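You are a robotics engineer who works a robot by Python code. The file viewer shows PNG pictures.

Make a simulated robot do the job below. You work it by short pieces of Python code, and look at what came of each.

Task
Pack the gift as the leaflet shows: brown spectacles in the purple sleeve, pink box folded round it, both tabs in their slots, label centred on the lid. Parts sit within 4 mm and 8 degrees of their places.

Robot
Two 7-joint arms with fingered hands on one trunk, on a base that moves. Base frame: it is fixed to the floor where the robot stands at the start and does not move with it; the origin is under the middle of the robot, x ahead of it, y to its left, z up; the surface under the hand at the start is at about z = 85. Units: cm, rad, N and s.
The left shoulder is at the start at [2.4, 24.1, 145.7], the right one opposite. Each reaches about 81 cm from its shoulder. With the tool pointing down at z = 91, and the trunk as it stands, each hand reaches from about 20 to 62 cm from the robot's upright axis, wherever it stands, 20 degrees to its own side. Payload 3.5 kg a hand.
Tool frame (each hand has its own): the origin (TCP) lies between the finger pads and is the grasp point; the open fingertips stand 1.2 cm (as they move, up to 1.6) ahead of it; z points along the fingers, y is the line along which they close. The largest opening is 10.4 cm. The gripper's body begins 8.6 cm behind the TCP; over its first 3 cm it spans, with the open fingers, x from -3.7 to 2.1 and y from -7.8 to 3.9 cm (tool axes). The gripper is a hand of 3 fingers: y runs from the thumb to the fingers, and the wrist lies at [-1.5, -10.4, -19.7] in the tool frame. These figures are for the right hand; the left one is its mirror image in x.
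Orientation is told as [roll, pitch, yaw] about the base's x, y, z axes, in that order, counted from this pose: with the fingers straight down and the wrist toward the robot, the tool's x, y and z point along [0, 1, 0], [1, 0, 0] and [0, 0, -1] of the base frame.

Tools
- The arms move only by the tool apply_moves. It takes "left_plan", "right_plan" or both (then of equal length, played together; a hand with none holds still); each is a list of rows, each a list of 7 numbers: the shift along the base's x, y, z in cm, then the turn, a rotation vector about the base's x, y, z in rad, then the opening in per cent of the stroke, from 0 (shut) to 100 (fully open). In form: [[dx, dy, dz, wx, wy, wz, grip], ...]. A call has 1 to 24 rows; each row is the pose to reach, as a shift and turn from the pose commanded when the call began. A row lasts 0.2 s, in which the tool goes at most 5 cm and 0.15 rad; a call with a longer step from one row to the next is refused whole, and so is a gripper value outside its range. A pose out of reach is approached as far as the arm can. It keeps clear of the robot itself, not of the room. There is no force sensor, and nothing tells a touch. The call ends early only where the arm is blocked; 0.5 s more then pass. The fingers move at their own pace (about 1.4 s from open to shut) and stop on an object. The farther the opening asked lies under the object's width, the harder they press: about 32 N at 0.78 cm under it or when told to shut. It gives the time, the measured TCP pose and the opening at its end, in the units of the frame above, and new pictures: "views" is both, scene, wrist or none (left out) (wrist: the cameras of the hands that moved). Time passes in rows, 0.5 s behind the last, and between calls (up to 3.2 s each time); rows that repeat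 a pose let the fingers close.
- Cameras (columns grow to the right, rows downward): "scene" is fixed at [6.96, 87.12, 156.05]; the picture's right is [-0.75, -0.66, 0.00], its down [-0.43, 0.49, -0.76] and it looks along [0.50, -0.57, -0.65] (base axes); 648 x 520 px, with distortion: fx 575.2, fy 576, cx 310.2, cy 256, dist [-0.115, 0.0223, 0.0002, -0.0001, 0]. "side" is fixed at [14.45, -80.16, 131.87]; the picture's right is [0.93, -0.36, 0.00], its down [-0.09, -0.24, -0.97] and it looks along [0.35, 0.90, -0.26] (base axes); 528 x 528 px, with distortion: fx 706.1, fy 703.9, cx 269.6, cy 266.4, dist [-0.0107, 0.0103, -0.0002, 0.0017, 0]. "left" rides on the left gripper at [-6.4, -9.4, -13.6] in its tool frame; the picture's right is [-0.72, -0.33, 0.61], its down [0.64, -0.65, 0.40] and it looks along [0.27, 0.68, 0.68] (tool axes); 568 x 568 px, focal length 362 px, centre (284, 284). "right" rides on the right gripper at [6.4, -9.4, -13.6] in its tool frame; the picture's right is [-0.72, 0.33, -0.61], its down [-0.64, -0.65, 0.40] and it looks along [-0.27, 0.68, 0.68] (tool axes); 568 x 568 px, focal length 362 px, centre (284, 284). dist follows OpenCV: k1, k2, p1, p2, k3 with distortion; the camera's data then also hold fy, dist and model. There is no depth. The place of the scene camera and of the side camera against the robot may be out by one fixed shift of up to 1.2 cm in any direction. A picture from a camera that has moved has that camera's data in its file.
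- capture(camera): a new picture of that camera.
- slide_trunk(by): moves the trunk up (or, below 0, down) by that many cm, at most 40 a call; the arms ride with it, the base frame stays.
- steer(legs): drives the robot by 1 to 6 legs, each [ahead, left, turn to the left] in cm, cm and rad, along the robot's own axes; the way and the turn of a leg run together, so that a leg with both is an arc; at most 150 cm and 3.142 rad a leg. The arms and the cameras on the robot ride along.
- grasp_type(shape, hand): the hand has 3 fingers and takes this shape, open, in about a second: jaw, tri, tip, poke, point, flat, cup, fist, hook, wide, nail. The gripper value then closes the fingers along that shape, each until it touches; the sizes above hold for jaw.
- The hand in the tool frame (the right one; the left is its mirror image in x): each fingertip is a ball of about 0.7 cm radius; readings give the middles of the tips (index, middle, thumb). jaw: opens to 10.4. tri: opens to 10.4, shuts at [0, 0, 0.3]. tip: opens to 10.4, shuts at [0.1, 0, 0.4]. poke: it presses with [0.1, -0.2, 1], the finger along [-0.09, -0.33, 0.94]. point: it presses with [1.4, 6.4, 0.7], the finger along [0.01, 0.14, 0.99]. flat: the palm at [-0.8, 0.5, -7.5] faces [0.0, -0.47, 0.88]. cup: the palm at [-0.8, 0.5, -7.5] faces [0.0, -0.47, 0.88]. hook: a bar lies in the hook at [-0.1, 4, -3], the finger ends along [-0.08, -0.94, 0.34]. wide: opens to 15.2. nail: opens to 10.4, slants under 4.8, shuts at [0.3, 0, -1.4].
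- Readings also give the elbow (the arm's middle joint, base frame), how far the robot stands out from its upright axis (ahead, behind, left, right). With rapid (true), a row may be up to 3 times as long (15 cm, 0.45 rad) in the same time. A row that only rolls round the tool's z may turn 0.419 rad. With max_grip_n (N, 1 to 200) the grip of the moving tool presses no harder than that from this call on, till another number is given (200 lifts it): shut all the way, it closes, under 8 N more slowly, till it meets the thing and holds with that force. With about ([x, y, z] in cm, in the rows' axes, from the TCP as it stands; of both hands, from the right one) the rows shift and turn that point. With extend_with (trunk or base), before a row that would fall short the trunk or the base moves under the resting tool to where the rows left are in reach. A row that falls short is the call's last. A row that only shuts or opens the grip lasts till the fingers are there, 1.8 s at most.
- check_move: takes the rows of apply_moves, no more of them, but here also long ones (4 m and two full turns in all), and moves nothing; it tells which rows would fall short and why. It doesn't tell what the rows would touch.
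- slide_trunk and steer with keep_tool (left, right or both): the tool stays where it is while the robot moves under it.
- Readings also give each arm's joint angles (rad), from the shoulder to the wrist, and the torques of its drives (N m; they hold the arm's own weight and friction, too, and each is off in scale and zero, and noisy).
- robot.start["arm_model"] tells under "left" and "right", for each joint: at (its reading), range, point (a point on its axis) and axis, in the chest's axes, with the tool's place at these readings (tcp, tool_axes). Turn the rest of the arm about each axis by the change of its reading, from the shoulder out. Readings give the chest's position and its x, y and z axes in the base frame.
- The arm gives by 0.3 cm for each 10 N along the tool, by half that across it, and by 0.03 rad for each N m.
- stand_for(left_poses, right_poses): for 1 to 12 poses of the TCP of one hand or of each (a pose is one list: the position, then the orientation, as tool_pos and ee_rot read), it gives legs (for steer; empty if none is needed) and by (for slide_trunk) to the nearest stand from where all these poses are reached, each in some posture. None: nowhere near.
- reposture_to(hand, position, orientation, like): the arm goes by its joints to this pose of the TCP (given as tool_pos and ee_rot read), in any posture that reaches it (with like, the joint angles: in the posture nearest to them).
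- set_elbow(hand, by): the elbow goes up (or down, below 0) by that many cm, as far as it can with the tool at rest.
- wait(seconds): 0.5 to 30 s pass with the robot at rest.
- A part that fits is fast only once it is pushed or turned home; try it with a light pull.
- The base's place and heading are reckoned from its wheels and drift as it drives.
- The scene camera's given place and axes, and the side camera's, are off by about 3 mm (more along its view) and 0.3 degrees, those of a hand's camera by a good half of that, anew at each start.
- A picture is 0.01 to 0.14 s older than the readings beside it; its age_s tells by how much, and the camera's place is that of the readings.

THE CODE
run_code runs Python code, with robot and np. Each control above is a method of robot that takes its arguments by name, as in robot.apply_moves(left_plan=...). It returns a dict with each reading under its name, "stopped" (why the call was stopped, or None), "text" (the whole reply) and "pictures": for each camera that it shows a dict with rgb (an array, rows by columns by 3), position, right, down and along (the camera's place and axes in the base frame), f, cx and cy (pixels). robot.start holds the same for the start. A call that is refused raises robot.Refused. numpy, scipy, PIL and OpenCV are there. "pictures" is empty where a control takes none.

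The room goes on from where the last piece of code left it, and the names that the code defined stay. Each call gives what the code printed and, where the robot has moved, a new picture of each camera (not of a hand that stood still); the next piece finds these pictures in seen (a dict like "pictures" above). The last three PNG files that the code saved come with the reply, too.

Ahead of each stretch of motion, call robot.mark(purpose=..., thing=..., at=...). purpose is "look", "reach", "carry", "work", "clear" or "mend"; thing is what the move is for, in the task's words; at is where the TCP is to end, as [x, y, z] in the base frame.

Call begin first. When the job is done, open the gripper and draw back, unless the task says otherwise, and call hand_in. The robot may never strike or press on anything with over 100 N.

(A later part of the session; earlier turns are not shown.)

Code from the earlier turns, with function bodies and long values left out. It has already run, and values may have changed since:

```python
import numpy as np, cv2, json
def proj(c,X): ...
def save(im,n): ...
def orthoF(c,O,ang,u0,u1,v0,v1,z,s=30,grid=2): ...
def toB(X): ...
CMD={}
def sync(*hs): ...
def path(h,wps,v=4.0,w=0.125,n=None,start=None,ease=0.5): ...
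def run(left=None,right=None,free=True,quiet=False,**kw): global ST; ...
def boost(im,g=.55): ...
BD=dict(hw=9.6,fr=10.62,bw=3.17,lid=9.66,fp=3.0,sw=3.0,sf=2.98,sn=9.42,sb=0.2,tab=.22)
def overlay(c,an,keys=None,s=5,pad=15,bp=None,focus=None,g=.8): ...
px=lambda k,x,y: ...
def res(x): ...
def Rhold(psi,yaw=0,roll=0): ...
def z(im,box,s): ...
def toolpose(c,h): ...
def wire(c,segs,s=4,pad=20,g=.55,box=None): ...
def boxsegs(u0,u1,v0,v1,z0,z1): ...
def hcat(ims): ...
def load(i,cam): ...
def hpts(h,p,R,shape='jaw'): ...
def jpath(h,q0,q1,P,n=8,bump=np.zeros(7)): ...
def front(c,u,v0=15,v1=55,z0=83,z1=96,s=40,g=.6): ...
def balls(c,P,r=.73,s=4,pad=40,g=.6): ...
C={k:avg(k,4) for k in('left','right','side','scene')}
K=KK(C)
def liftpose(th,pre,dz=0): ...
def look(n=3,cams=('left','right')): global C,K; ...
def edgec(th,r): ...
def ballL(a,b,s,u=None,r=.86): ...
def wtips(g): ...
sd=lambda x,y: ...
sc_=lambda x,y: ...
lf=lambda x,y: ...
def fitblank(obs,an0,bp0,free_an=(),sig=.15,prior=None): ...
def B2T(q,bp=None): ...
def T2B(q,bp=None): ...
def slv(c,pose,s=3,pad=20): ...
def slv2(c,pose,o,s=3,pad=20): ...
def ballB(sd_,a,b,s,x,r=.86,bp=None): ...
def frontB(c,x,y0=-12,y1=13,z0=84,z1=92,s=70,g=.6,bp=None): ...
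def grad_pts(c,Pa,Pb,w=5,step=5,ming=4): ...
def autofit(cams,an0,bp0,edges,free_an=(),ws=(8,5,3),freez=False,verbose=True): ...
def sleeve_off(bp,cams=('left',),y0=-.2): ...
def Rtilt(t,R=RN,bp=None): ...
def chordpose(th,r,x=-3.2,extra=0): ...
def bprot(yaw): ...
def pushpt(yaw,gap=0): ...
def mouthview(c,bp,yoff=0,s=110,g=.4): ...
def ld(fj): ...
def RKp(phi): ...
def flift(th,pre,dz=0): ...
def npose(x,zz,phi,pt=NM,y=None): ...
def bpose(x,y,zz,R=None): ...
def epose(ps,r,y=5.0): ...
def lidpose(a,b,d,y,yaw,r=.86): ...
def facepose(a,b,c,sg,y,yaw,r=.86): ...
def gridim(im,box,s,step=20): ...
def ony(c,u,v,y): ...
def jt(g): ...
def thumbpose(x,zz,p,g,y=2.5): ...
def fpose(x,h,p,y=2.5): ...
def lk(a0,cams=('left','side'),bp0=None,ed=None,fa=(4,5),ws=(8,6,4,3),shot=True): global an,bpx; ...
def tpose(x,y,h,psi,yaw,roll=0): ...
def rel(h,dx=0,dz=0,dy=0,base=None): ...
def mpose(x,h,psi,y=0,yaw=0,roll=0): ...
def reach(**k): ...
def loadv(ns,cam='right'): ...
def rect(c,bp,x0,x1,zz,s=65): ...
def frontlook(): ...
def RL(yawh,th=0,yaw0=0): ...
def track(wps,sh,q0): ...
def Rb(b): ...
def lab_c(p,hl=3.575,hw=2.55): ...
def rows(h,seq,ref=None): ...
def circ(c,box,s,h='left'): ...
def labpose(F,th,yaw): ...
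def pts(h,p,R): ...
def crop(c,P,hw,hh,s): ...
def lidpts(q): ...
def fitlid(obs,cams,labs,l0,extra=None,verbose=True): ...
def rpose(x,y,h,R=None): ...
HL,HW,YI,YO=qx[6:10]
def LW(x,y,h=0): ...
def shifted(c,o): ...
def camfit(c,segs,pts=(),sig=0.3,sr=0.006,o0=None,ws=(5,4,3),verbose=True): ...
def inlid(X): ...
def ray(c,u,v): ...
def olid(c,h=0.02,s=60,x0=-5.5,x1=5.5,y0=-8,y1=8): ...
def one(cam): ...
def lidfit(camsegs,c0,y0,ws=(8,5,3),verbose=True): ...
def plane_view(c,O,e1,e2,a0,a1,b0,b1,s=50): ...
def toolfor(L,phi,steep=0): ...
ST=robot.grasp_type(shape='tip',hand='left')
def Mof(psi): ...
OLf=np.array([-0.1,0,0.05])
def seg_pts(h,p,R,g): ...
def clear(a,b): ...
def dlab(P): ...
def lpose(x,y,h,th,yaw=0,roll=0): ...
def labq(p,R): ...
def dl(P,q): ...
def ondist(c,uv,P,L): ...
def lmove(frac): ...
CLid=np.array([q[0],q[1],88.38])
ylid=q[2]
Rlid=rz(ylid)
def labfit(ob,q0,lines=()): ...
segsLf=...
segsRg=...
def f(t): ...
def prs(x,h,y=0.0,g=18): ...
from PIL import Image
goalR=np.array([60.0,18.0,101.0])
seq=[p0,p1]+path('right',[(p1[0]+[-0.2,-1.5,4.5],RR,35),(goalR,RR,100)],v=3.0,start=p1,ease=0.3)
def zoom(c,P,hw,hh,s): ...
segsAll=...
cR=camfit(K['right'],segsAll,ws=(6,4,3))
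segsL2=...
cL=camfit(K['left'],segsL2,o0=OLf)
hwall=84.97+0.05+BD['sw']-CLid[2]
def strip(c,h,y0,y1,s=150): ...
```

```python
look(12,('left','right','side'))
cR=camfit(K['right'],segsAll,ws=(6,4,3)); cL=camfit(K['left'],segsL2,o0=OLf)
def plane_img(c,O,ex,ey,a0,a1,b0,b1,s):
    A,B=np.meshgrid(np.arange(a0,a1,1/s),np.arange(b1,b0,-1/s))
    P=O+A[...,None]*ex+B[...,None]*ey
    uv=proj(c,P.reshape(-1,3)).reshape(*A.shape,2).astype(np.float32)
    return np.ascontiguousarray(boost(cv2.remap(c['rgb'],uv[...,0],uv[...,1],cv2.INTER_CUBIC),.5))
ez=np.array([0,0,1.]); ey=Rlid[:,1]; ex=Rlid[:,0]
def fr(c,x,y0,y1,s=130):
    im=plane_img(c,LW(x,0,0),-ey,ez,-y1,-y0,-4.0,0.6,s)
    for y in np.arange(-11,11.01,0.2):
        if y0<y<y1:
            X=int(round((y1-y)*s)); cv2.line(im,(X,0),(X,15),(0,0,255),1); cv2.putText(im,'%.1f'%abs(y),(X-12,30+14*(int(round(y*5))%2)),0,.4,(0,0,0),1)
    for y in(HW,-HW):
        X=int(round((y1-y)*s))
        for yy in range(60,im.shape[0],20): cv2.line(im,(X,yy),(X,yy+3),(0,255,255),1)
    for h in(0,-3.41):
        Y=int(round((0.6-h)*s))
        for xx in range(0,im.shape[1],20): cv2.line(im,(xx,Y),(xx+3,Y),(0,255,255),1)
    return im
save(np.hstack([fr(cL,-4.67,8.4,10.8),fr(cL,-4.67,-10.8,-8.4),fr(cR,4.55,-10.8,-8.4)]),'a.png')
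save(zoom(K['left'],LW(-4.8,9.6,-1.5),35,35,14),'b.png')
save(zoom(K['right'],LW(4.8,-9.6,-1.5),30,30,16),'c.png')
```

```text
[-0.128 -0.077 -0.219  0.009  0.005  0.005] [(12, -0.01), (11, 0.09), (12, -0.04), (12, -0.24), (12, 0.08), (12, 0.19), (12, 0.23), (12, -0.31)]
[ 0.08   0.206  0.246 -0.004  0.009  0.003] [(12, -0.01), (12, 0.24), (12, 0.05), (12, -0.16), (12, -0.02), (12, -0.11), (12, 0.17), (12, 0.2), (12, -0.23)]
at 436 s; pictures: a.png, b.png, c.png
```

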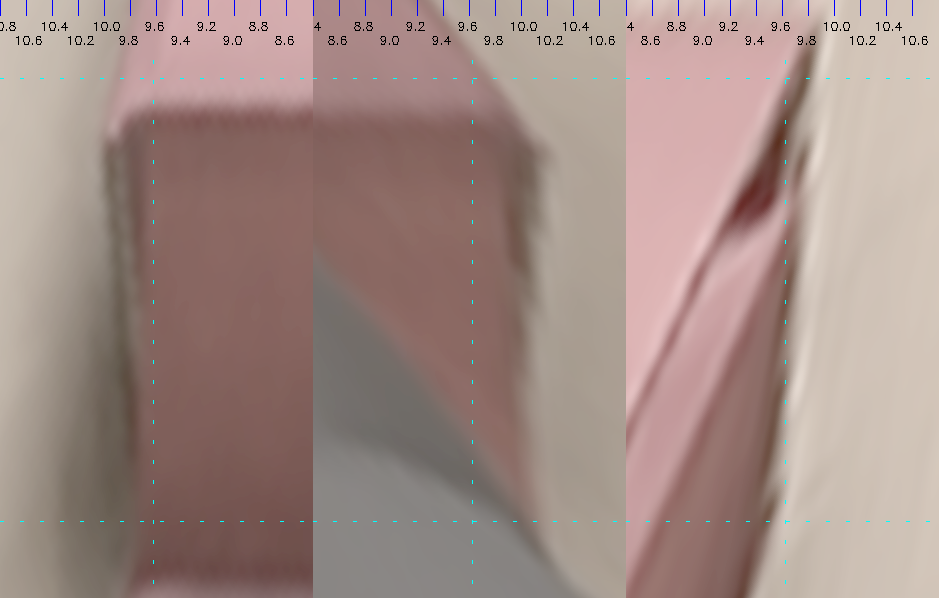

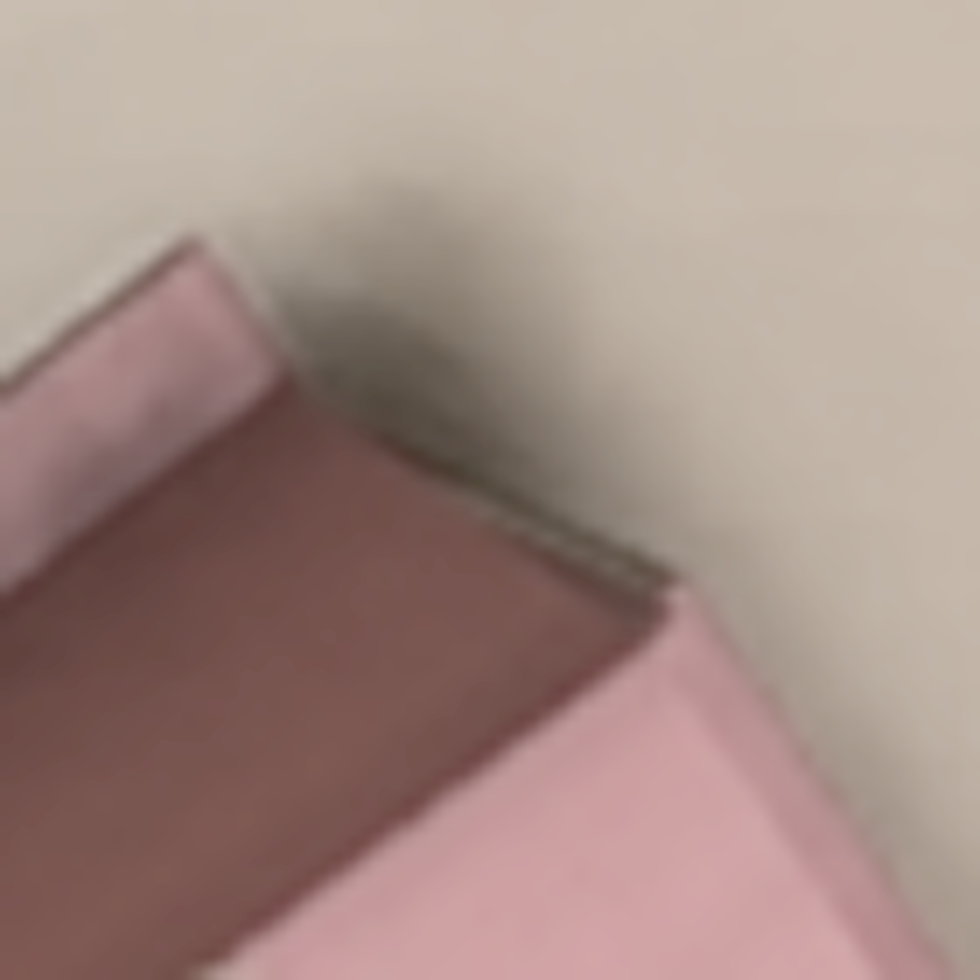

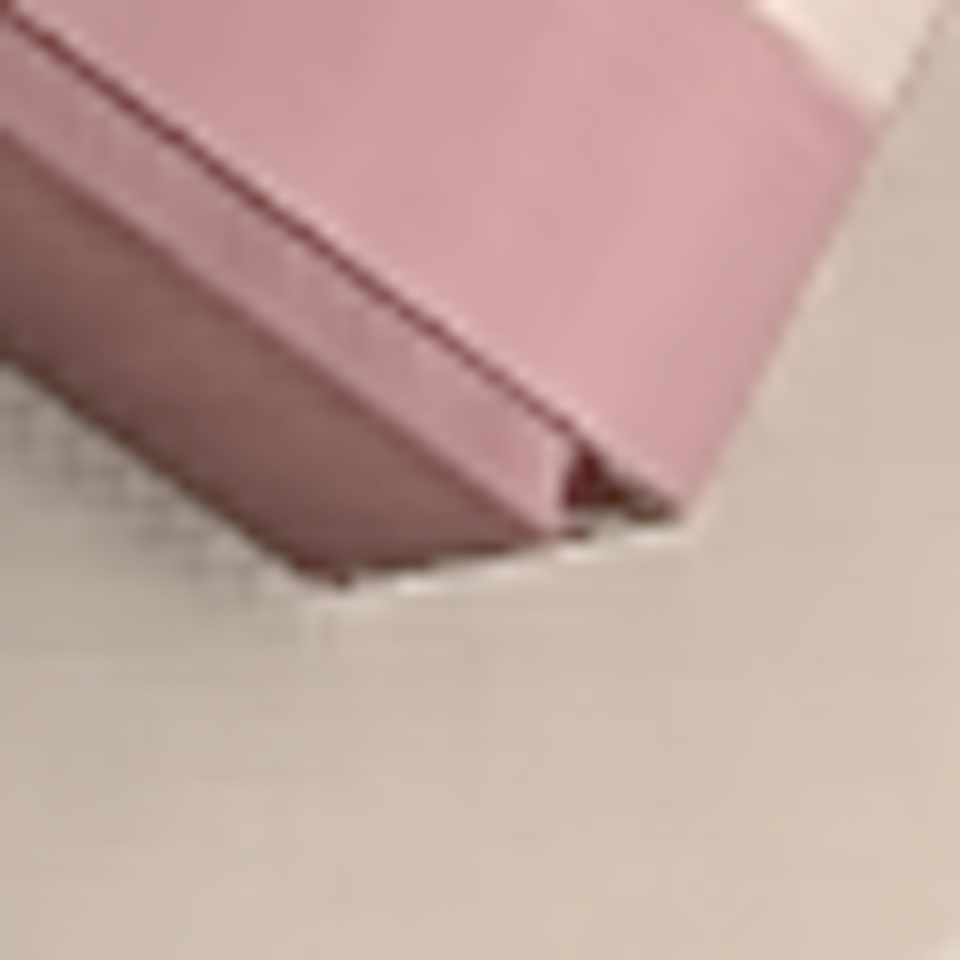

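```python
def prof(c,h,y0,y1,x0=-3.5,x1=3.5,s=200):
    ys=np.arange(y0,y1,1/s); xs=np.arange(x0,x1,0.03)
    P=CLid+xs[:,None,None]*ex+ys[None,:,None]*ey+np.array([0,0,h])
    uv=proj(c,P.reshape(-1,3)).reshape(len(xs),len(ys),2).astype(np.float32)
    im=cv2.remap(c['rgb'].astype(np.float32),uv[...,0],uv[...,1],cv2.INTER_CUBIC)
    return ys,im.mean(0)
def edge(c,h,y0,y1,ch=1,**k):
    ys,p=prof(c,h,y0,y1,**k); g=np.abs(np.gradient(p[:,ch])); w=np.clip(g-0.6*g.max(),0,None); return round(float((ys*w).sum()/w.sum()),3)
def walls(cL,cR):
    return dict(Ltop=edge(cL,-.33,9.75,10.2),Rtop_Lcam=edge(cL,-.33,-10.3,-9.85,x0=0.5,x1=3.8),Rtop_Rcam=edge(cR,-.33,-10.2,-9.8,ch=0),Rbot=edge(cR,-3.33,-9.9,-9.3))
print(ST['t'],walls(cL,cR))
old={k:C[k]['rgb'].copy() for k in C}
cL0,cR0=cL,cR
look(20,('left','right','side'))
cL=dict(cL0,rgb=C['left']['rgb']); cR=dict(cR0,rgb=C['right']['rgb'])
print(walls(cL,cR))
for k in old:
    d=np.abs(cv2.GaussianBlur(old[k].astype(np.float32)-C[k]['rgb'],(0,0),.7)).mean(2); print(k,d.max().round(1),np.percentile(d,99.9).round(1))
```

```text
416.2 {'Ltop': 9.974, 'Rtop_Lcam': -10.014, 'Rtop_Rcam': -9.961, 'Rbot': -9.619}
{'Ltop': 9.974, 'Rtop_Lcam': -10.014, 'Rtop_Rcam': -9.961, 'Rbot': -9.619}
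left 31.3 5.8
right 20.4 8.4
side 3.2 0.6
at 456 s; pictures: none, as the robot has not moved
```

```python
d=np.abs(cv2.GaussianBlur(old['left'].astype(np.float32)-C['left']['rgb'],(0,0),.7)).mean(2); print(np.unravel_index(d.argmax(),d.shape))
for k,v in list(globals().items()):
    if (k.lower().startswith('an') or k.lower().startswith('bp')) and not callable(v):
        try: print(k,np.round(np.degrees(v),1) if len(v)==7 else np.round(v,3))
        except Exception as e: pass
```

```text
(np.int64(312), np.int64(247))
BP [67.25 32.2   0.   85.1 ]
an [85.  95.  87.  93.  87.5 92.5 87. ]
AN [ 82.  103.   89.   92.    4.6  34.2  15.9]
BP2 [64.45  28.5   -0.028 85.12 ]
BP3 [65.896 28.68  -0.034 85.12 ]
bpn [66.401 28.615  0.    85.12 ]
an_ [ 82.  103.   89.   92.    4.6  34.2  15.9]
bp_ [65.896 28.68  -0.034 85.12 ]
bpo [67.25 32.35  0.   85.12]
bpx [64.787 28.261 -0.027 85.12 ]
bp [64.606 28.446 -0.031 85.12 ]
bpa [65.96  28.62  -0.035 85.12 ]
at 456 s; pictures: none, as the robot has not moved
```

```python
K['left']=cL; K['right']=cR
bp0=[*(LW(4.65,0)[:2]),ylid,85.17]
an0=np.radians([84,96,84,96,87.5,92.5,87])
save(overlay(cR,an0,bp=bp0,s=4,keys=['base','wallR','lid','front','wallL']),'a.png')
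save(overlay(cL,an0,bp=bp0,s=3,keys=['base','wallR','lid','front','wallL']),'b.png')
print(np.round(bp0,2))
```

```text
[63.47 29.7  -0.01 85.17]
at 456 s; pictures: a.png, b.png
```

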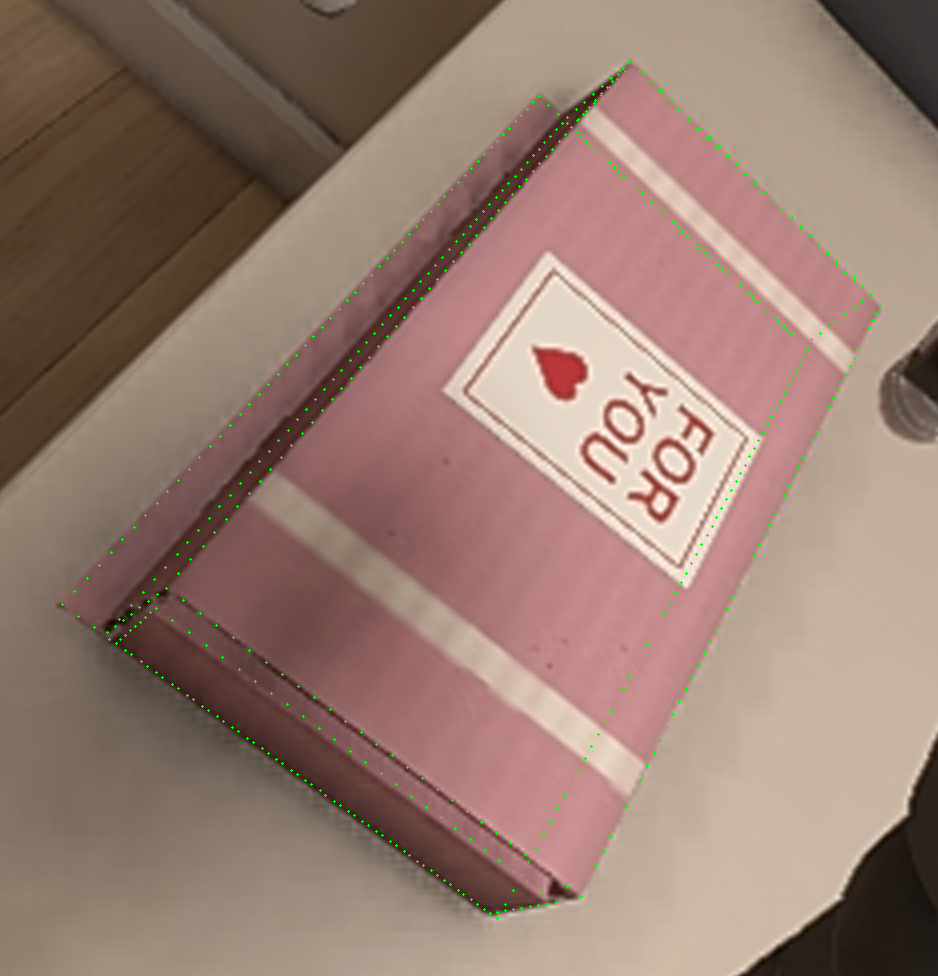

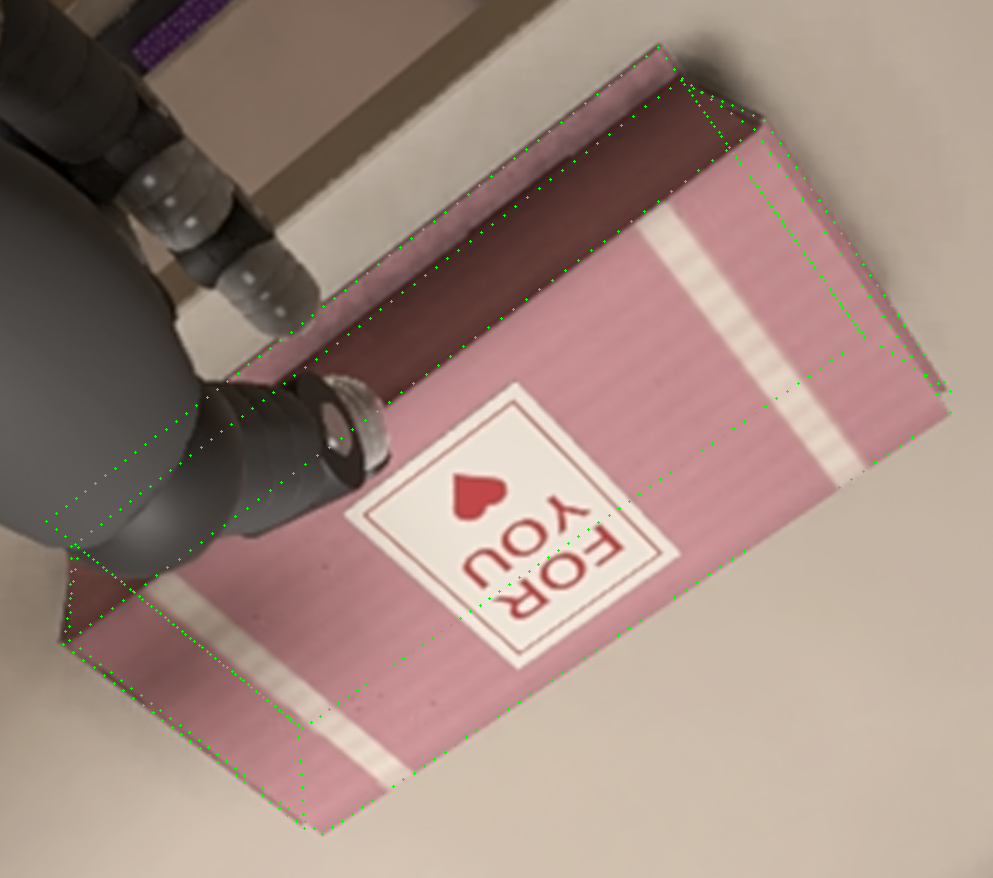

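```python
def base_img(c,s=55,h=85.17):
    im=orthoF(c,np.array([bp0[0],bp0[1],h]),ylid,-11.6,-7.6,-10.5,10.5,h,s=s,grid=0); im=np.ascontiguousarray(boost(im,.5))
    q=lambda x,y:(int(round((10.5-y)*s)),int(round((-7.6-x)*s)))
    im2=im.copy()
    for sg in(-1,1): cv2.rectangle(im2,q(-9.46,sg*3.53),q(-9.83,sg*6.53),(0,255,0),1)
    cv2.line(im2,q(-10.62,-9.6),q(-10.62,9.6),(0,255,255),1)
    return np.vstack([im,im2])
save(np.vstack([base_img(cL),base_img(cR)]),'a.png')
```

```text
at 456 s; pictures: a.png
```

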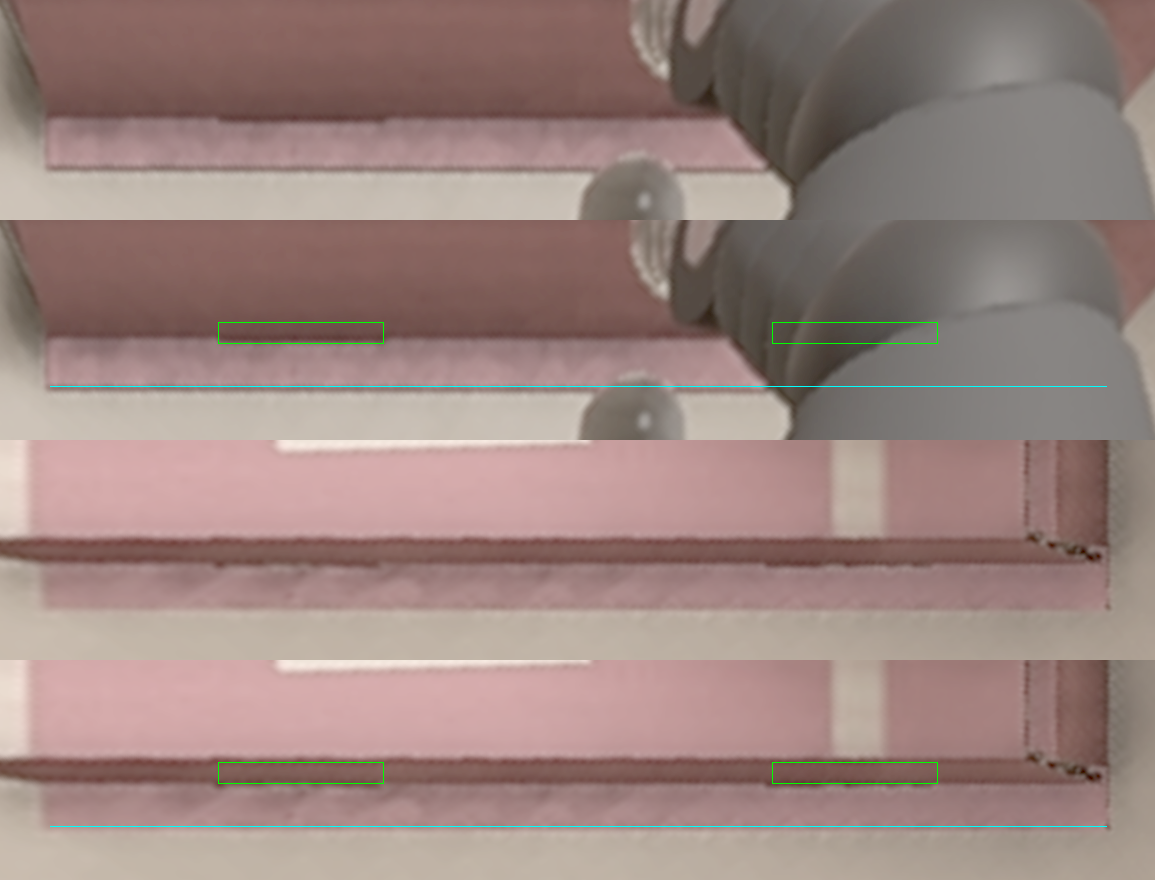

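```python
sync()
pL,RLn=CMD['left']
goalL=np.array([47.5,44.0,101.0])
seqL=path('left',[(goalL,RLn,100)],v=3.0,ease=0.6)
seqL+= [seqL[-1]]*0
print(len(seqL),[clear(s,(*CMD['right'],100)) for s in seqL[::2]], reach(left=seqL))
```

```text
7 [(12.6, 6, 0), (13.9, 6, 1), (16.9, 6, 1), (19.8, 6, 2)] True
at 459 s; pictures: scene, side
```

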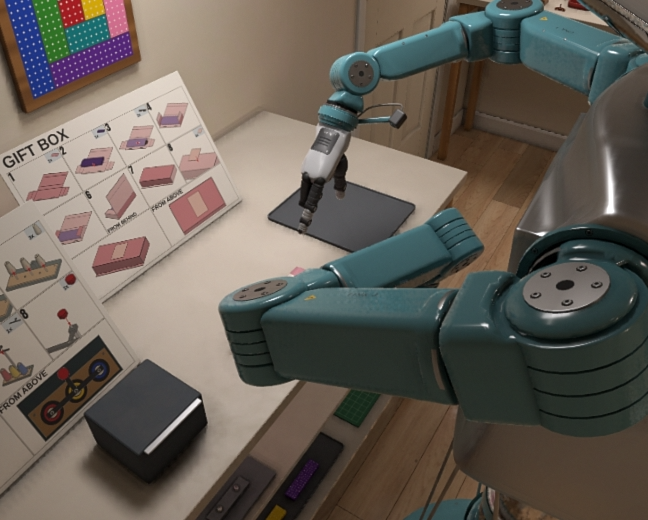

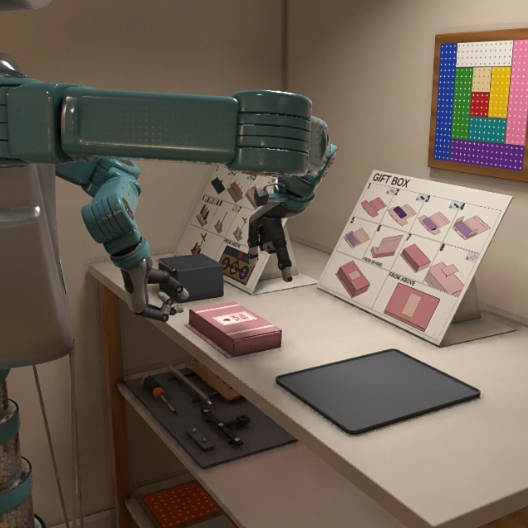

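```python
robot.mark(purpose='clear',thing='pink box',at=toB(goalL).tolist())
run(left=seqL)
look(6,('left','right','scene','side'))
save(zoom(K['left'],LW(0,0,-1),150,150,3.5),'a.png')
save(zoom(K['side'],LW(0,0,-1),65,45,9),'b.png')
save(zoom(K['scene'],[75,30,95],130,110,4),'c.png')
```

```text
left tcp [48.35 34.21 95.5 ] rpy [-0.207  1.138  3.015] err [ 0.85 -9.79 -5.5 ] [ 0.     0.    -0.002] w 4.96 tip
   tips [[47.38, 34.53, 92.43], [44.32, 32.91, 97.78], [50.07, 34.03, 98.42]] tool [[-0.12, 3.21, 0.41], [0.84, -0.46, -4.72], [0.03, -3.37, 0.34]]
   q [1.218, 0.188, -1.792, 2.164, 0.646, -1.881, -1.138] tq [9.99, -1.06, 3.53, 2.28, -0.45, -0.51, -0.03] elbow [ 45.  57. 114.]
t 460.8 chest [ 15.7  29.7 127.6] stopped None
at 469 s; pictures: scene, left, side, a.png, b.png, c.png
```

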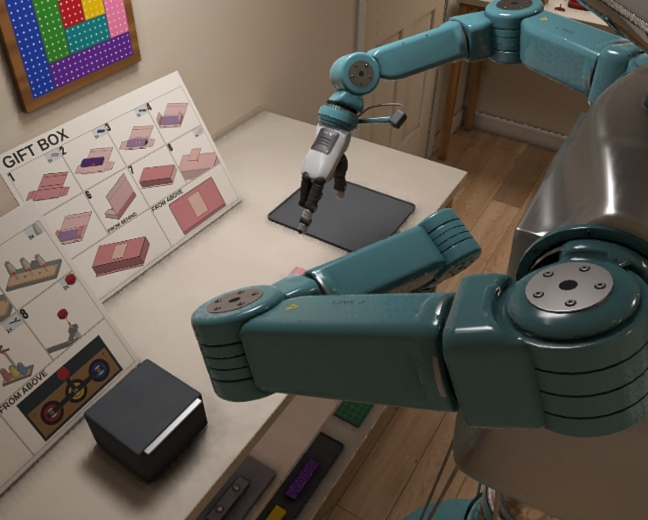

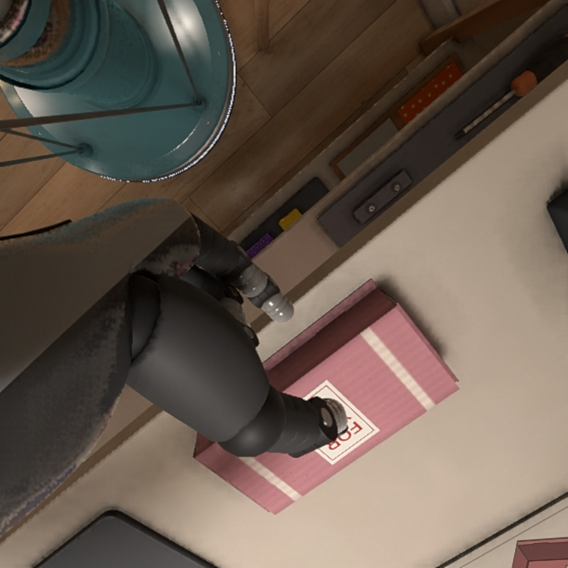

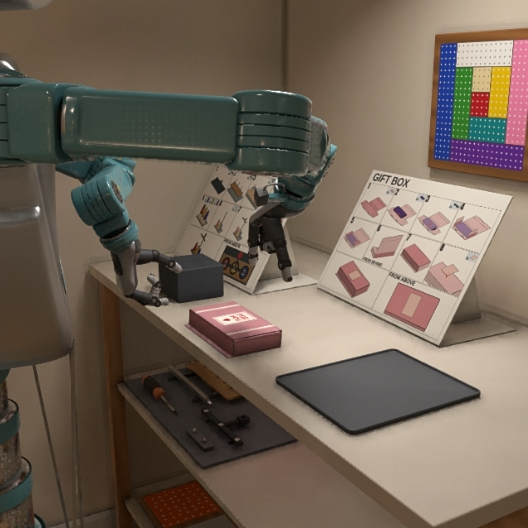

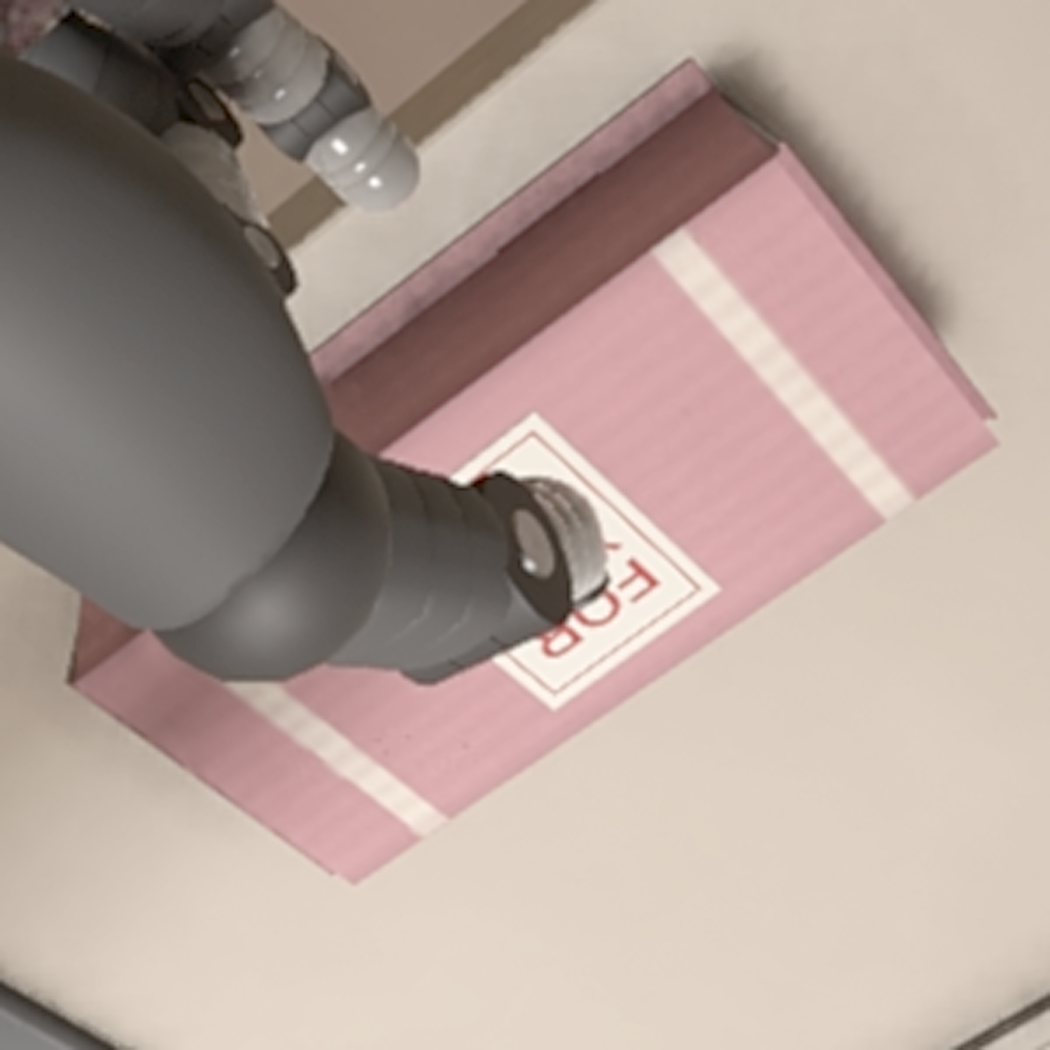

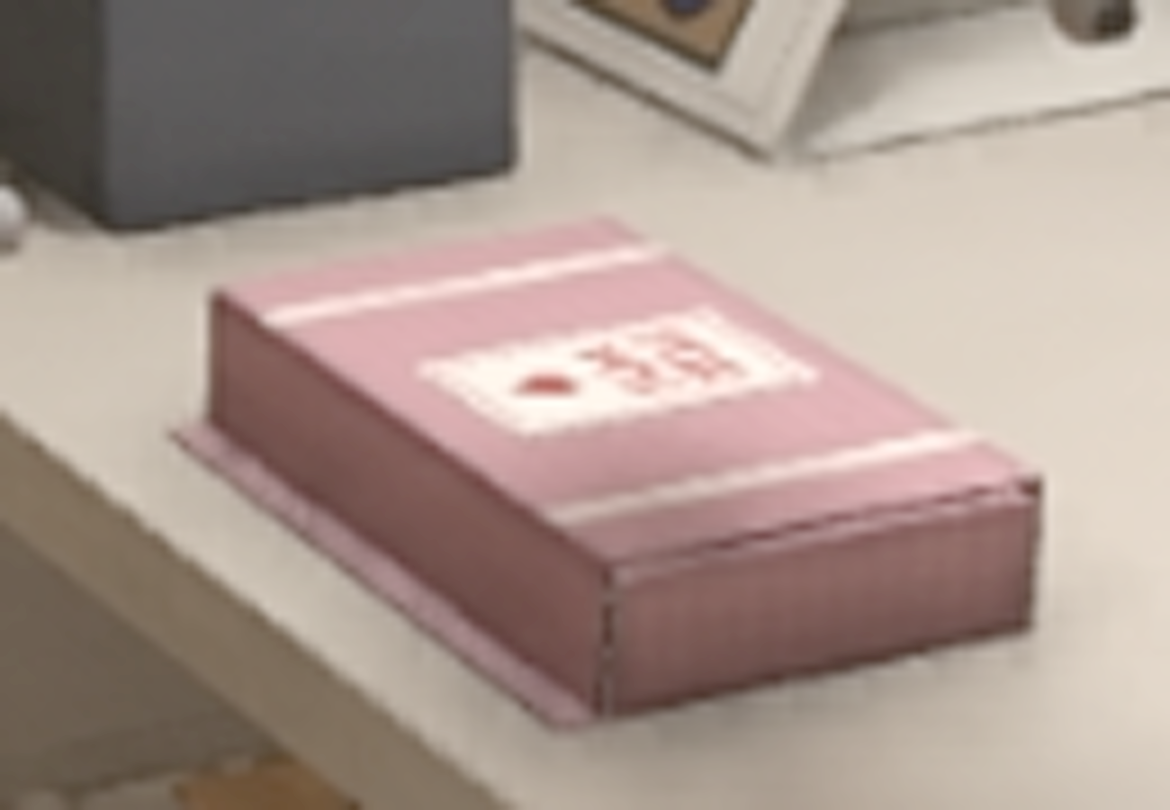

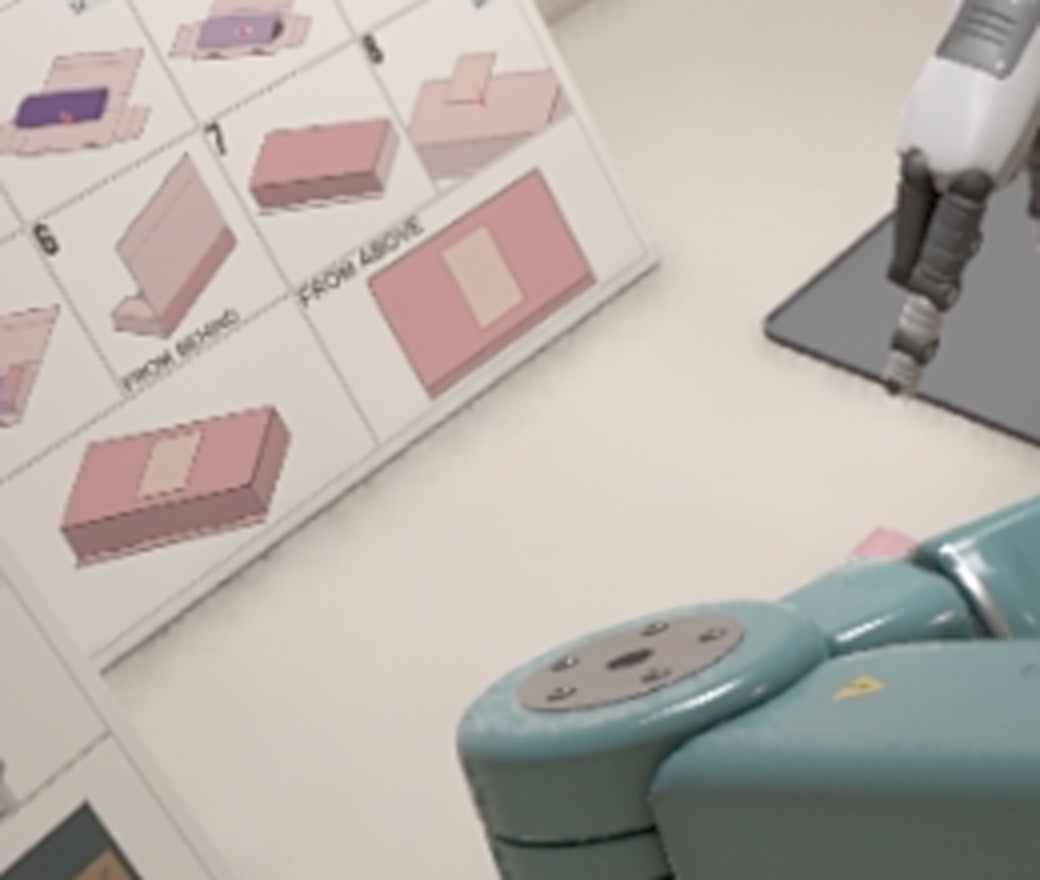

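```python
print(ST['text'])
am=robot.start['arm_model']['left']
print(am.keys() if isinstance(am,dict) else type(am))
try: print([j['range'] for j in am['joints']])
except Exception as e: print(am)
```

```text
t: 460.8
left_tool_pos: [42.7, 41.05, 95.5]
left_ee_rot: [-0.207, 1.138, -3.118]
left_gripper_width: 4.96
left_shape: tip
left_fingertips: [[-0.12, 3.21, 0.41], [0.84, -0.46, -4.72], [0.03, -3.37, 0.34]]
left_joint angles: [1.218, 0.188, -1.792, 2.164, 0.646, -1.881, -1.138]
left_joint torques: [9.99, -1.06, 3.53, 2.28, -0.45, -0.51, -0.03]
left_elbow: [35.95, 62.69, 114.14]
left hand out of reach, approached as far as the arm can: row 3 (row 3: the arm would meet the robot's body; short by 1.9 cm and 0.0 rad)
right_tool_pos: [56.45, 26.85, 100.86]
right_ee_rot: [-0.033, -0.005, 1.708]
right_gripper_width: 9.76
right_shape: tip
right_fingertips: [[-0.01, 5.77, 0.24], [-0.89, -0.37, -4.68], [0.06, -5.93, 0.06]]
right_joint angles: [1.609, 0.731, -1.738, 1.653, 1.979, -0.869, -0.846]
right_joint torques: [13.49, -0.04, 6.9, 0.41, 0.42, 0.29, 0.1]
right_elbow: [43.23, -6.2, 125.8]
left joints allow a turn about the tool's z of: [1.222, -4.014]
trunk travel left (down, up): [-37.1, 38.3]
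robot x, y, heading: [8.22, 31.04, 0.15]
stands out: [53.1, 24.0, 33.8, 49.0]
chest position: [11.07, 31.72, 127.57]
chest axes: [[0.9862, 0.1462, -0.0782], [-0.1467, 0.9892, 0.0], [0.0773, 0.0115, 0.9969]]
dict_keys(['at', 'range', 'point', 'axis', 'slides', 'tcp', 'tool_axes'])
{'at': [-0.68452, 0.46269, 0.48066, 2.48325, 0.61156, -1.2247, 0.10647], 'range': [[-1.15192, 2.96706], [-0.40143, 2.56563], [-2.56563, 2.56563], [0.03491, 2.51327], [-2.86234, 2.86234], [-2.00713, 2.00713], [-3.00197, 3.00197]], 'point': [[2.0, 17.35, 0.0], [2.0, 24.05, 0.0], [-3.12, 28.09, -6.27], [-12.72, 38.7, -22.06], [-3.41, 39.54, -21.49], [14.53, 37.65, -15.75], [17.89, 37.65, -20.1]], 'axis': [[0.0, -1.0, 0.0], [0.7747, 0.0, -0.6324], [0.5659, -0.4464, 0.6932], [0.1079, -0.7934, -0.599], [-0.9477, 0.1, -0.3032], [-0.0841, -0.9943, -0.0649], [-0.6111, 0.0, 0.7915]], 'slides': [False, False, False, False, False, False, False], 'tcp': [25.2, 36.13, -35.35], 'tool_axes': [[0.0, 1.0, -0.0001], [0.9999, 0.0, 0.0117], [0.0117, -0.0001, -0.9999]]}
at 469 s; pictures: none, as the robot has not moved
```

```python
sync()
pL,RLn=CMD['left']
goalL=np.array([54.0,43.0,106.0])
seqL=path('left',[(goalL,RLn,100)],v=2.6,ease=0.6,start=(pL,RLn,60))
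ok=reach(left=seqL)
print(len(seqL),[clear(s,(*CMD['right'],100)) for s in seqL[::2]],ok)
if ok:
    robot.mark(purpose='clear',thing='pink box',at=toB(goalL).tolist())
    run(left=seqL)
    print([l for l in ST['text'].split('\n') if 'reach' in l])
    look(6,('left','right','scene','side'))
    save(zoom(K['left'],LW(0,0,-1),130,130,4),'a.png')
    save(zoom(K['right'],LW(0,-2,-1),125,125,4),'b.png')
```

```text
7 [(12.1, 6, 1), (13.1, 6, 2), (15.3, 6, 2), (17.9, 6, 2)] True
left tcp [ 54.13  43.16 105.85] rpy [-0.207  1.136  3.016] err [ 0.13  0.16 -0.15] [0.    0.002 0.001] w 9.83 tip
   tips [[51.9, 43.42, 100.51], [50.09, 41.86, 108.14], [56.8, 42.86, 111.14]] tool [[0.06, 5.79, 0.21], [0.84, -0.46, -4.72], [0.0, -5.93, 0.22]]
   q [1.597, 0.548, -1.691, 2.363, 0.984, -1.73, -1.295] tq [11.67, 0.01, 3.49, 1.04, -0.57, -0.49, -0.04] elbow [ 45.  67. 126.]
t 472.6 chest [ 15.6  29.6 127.7] stopped None
[]
at 480 s; pictures: scene, left, side, a.png, b.png
```

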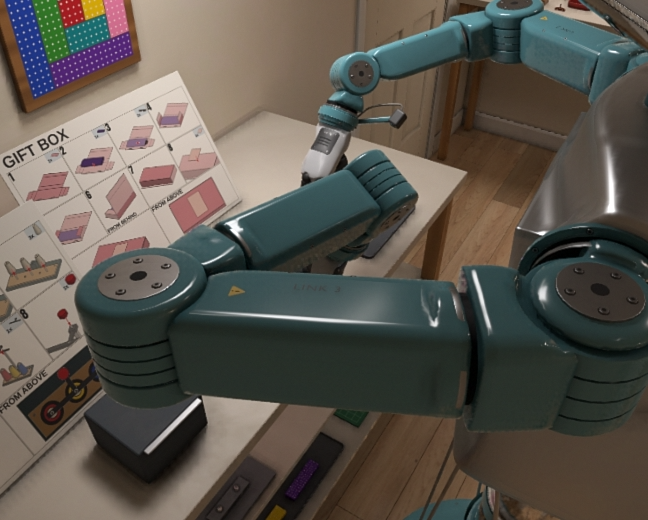

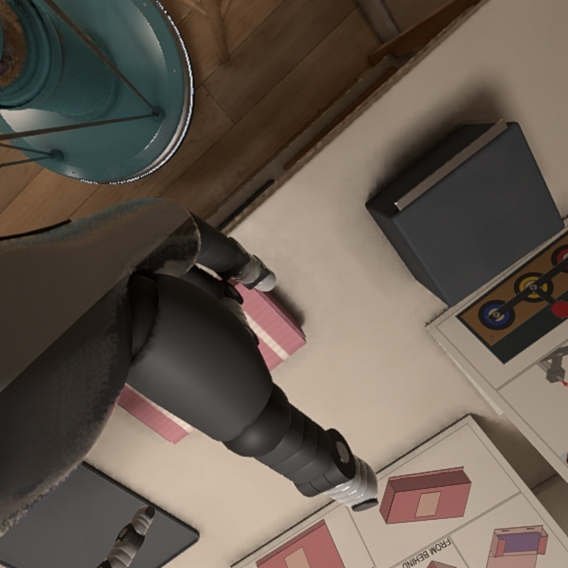

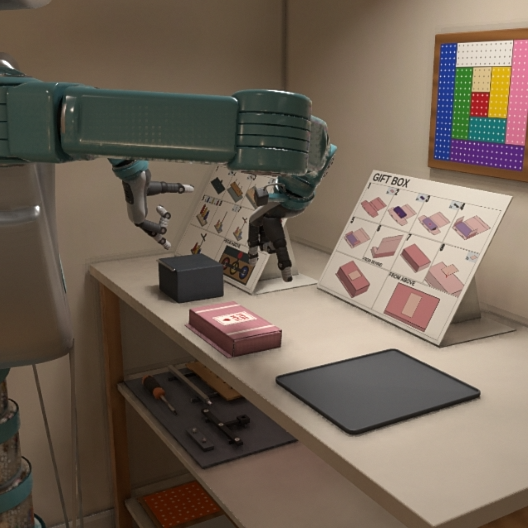

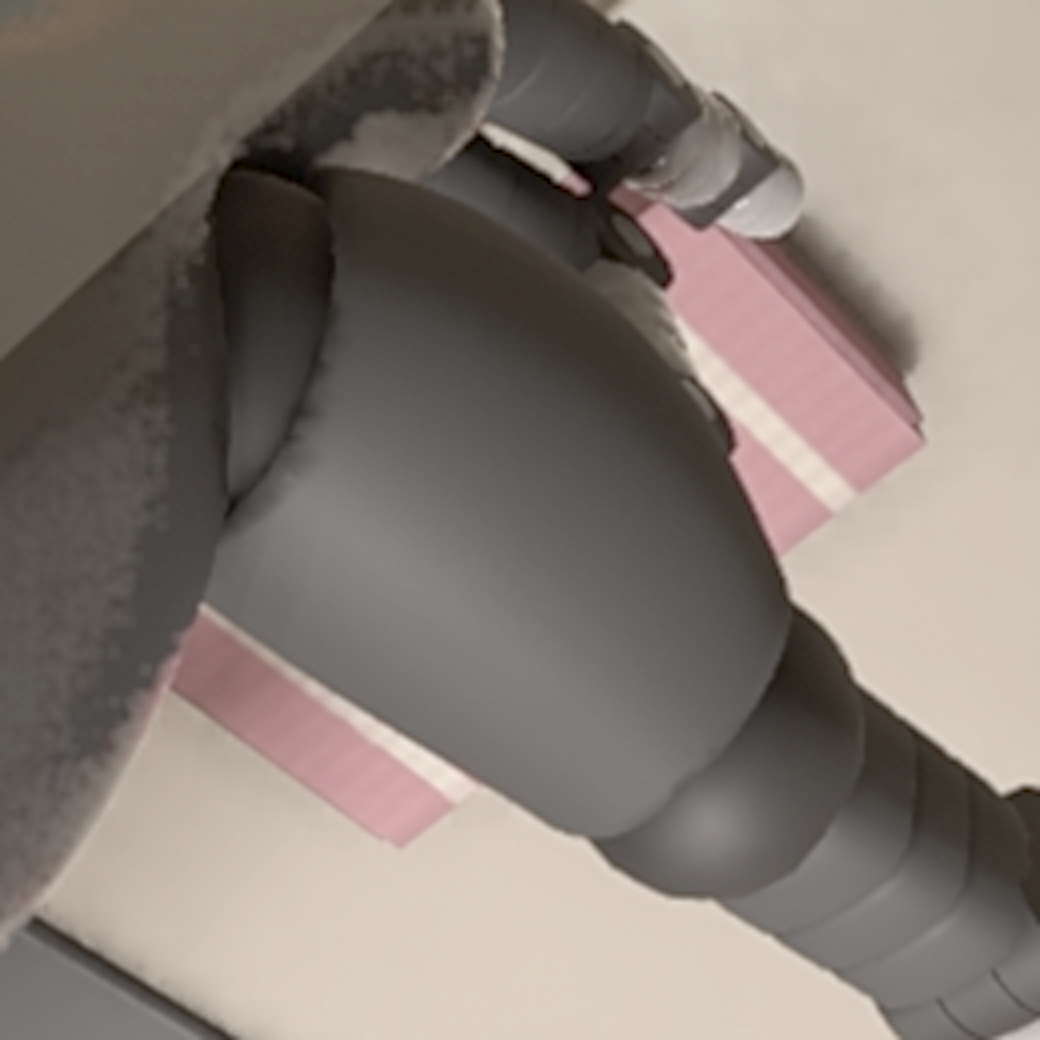

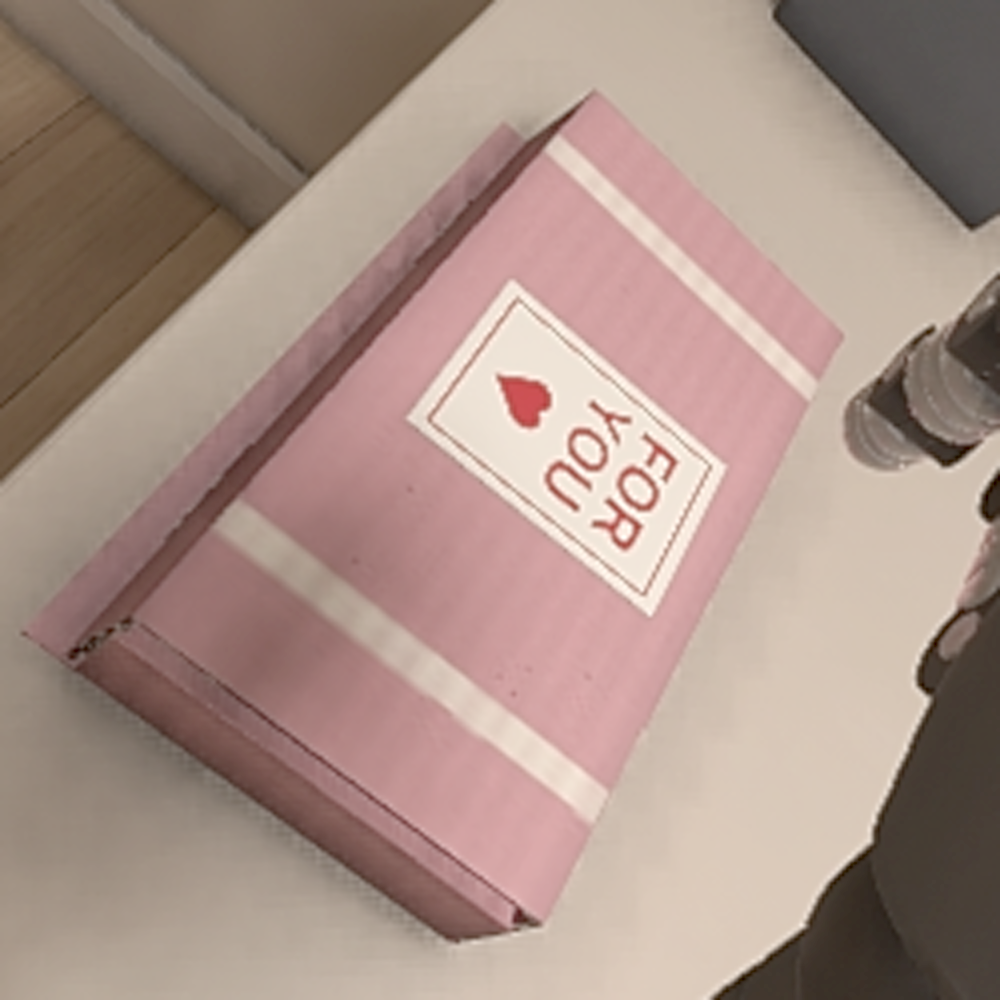

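Request:
hand_in()

```text
Handed in.
```

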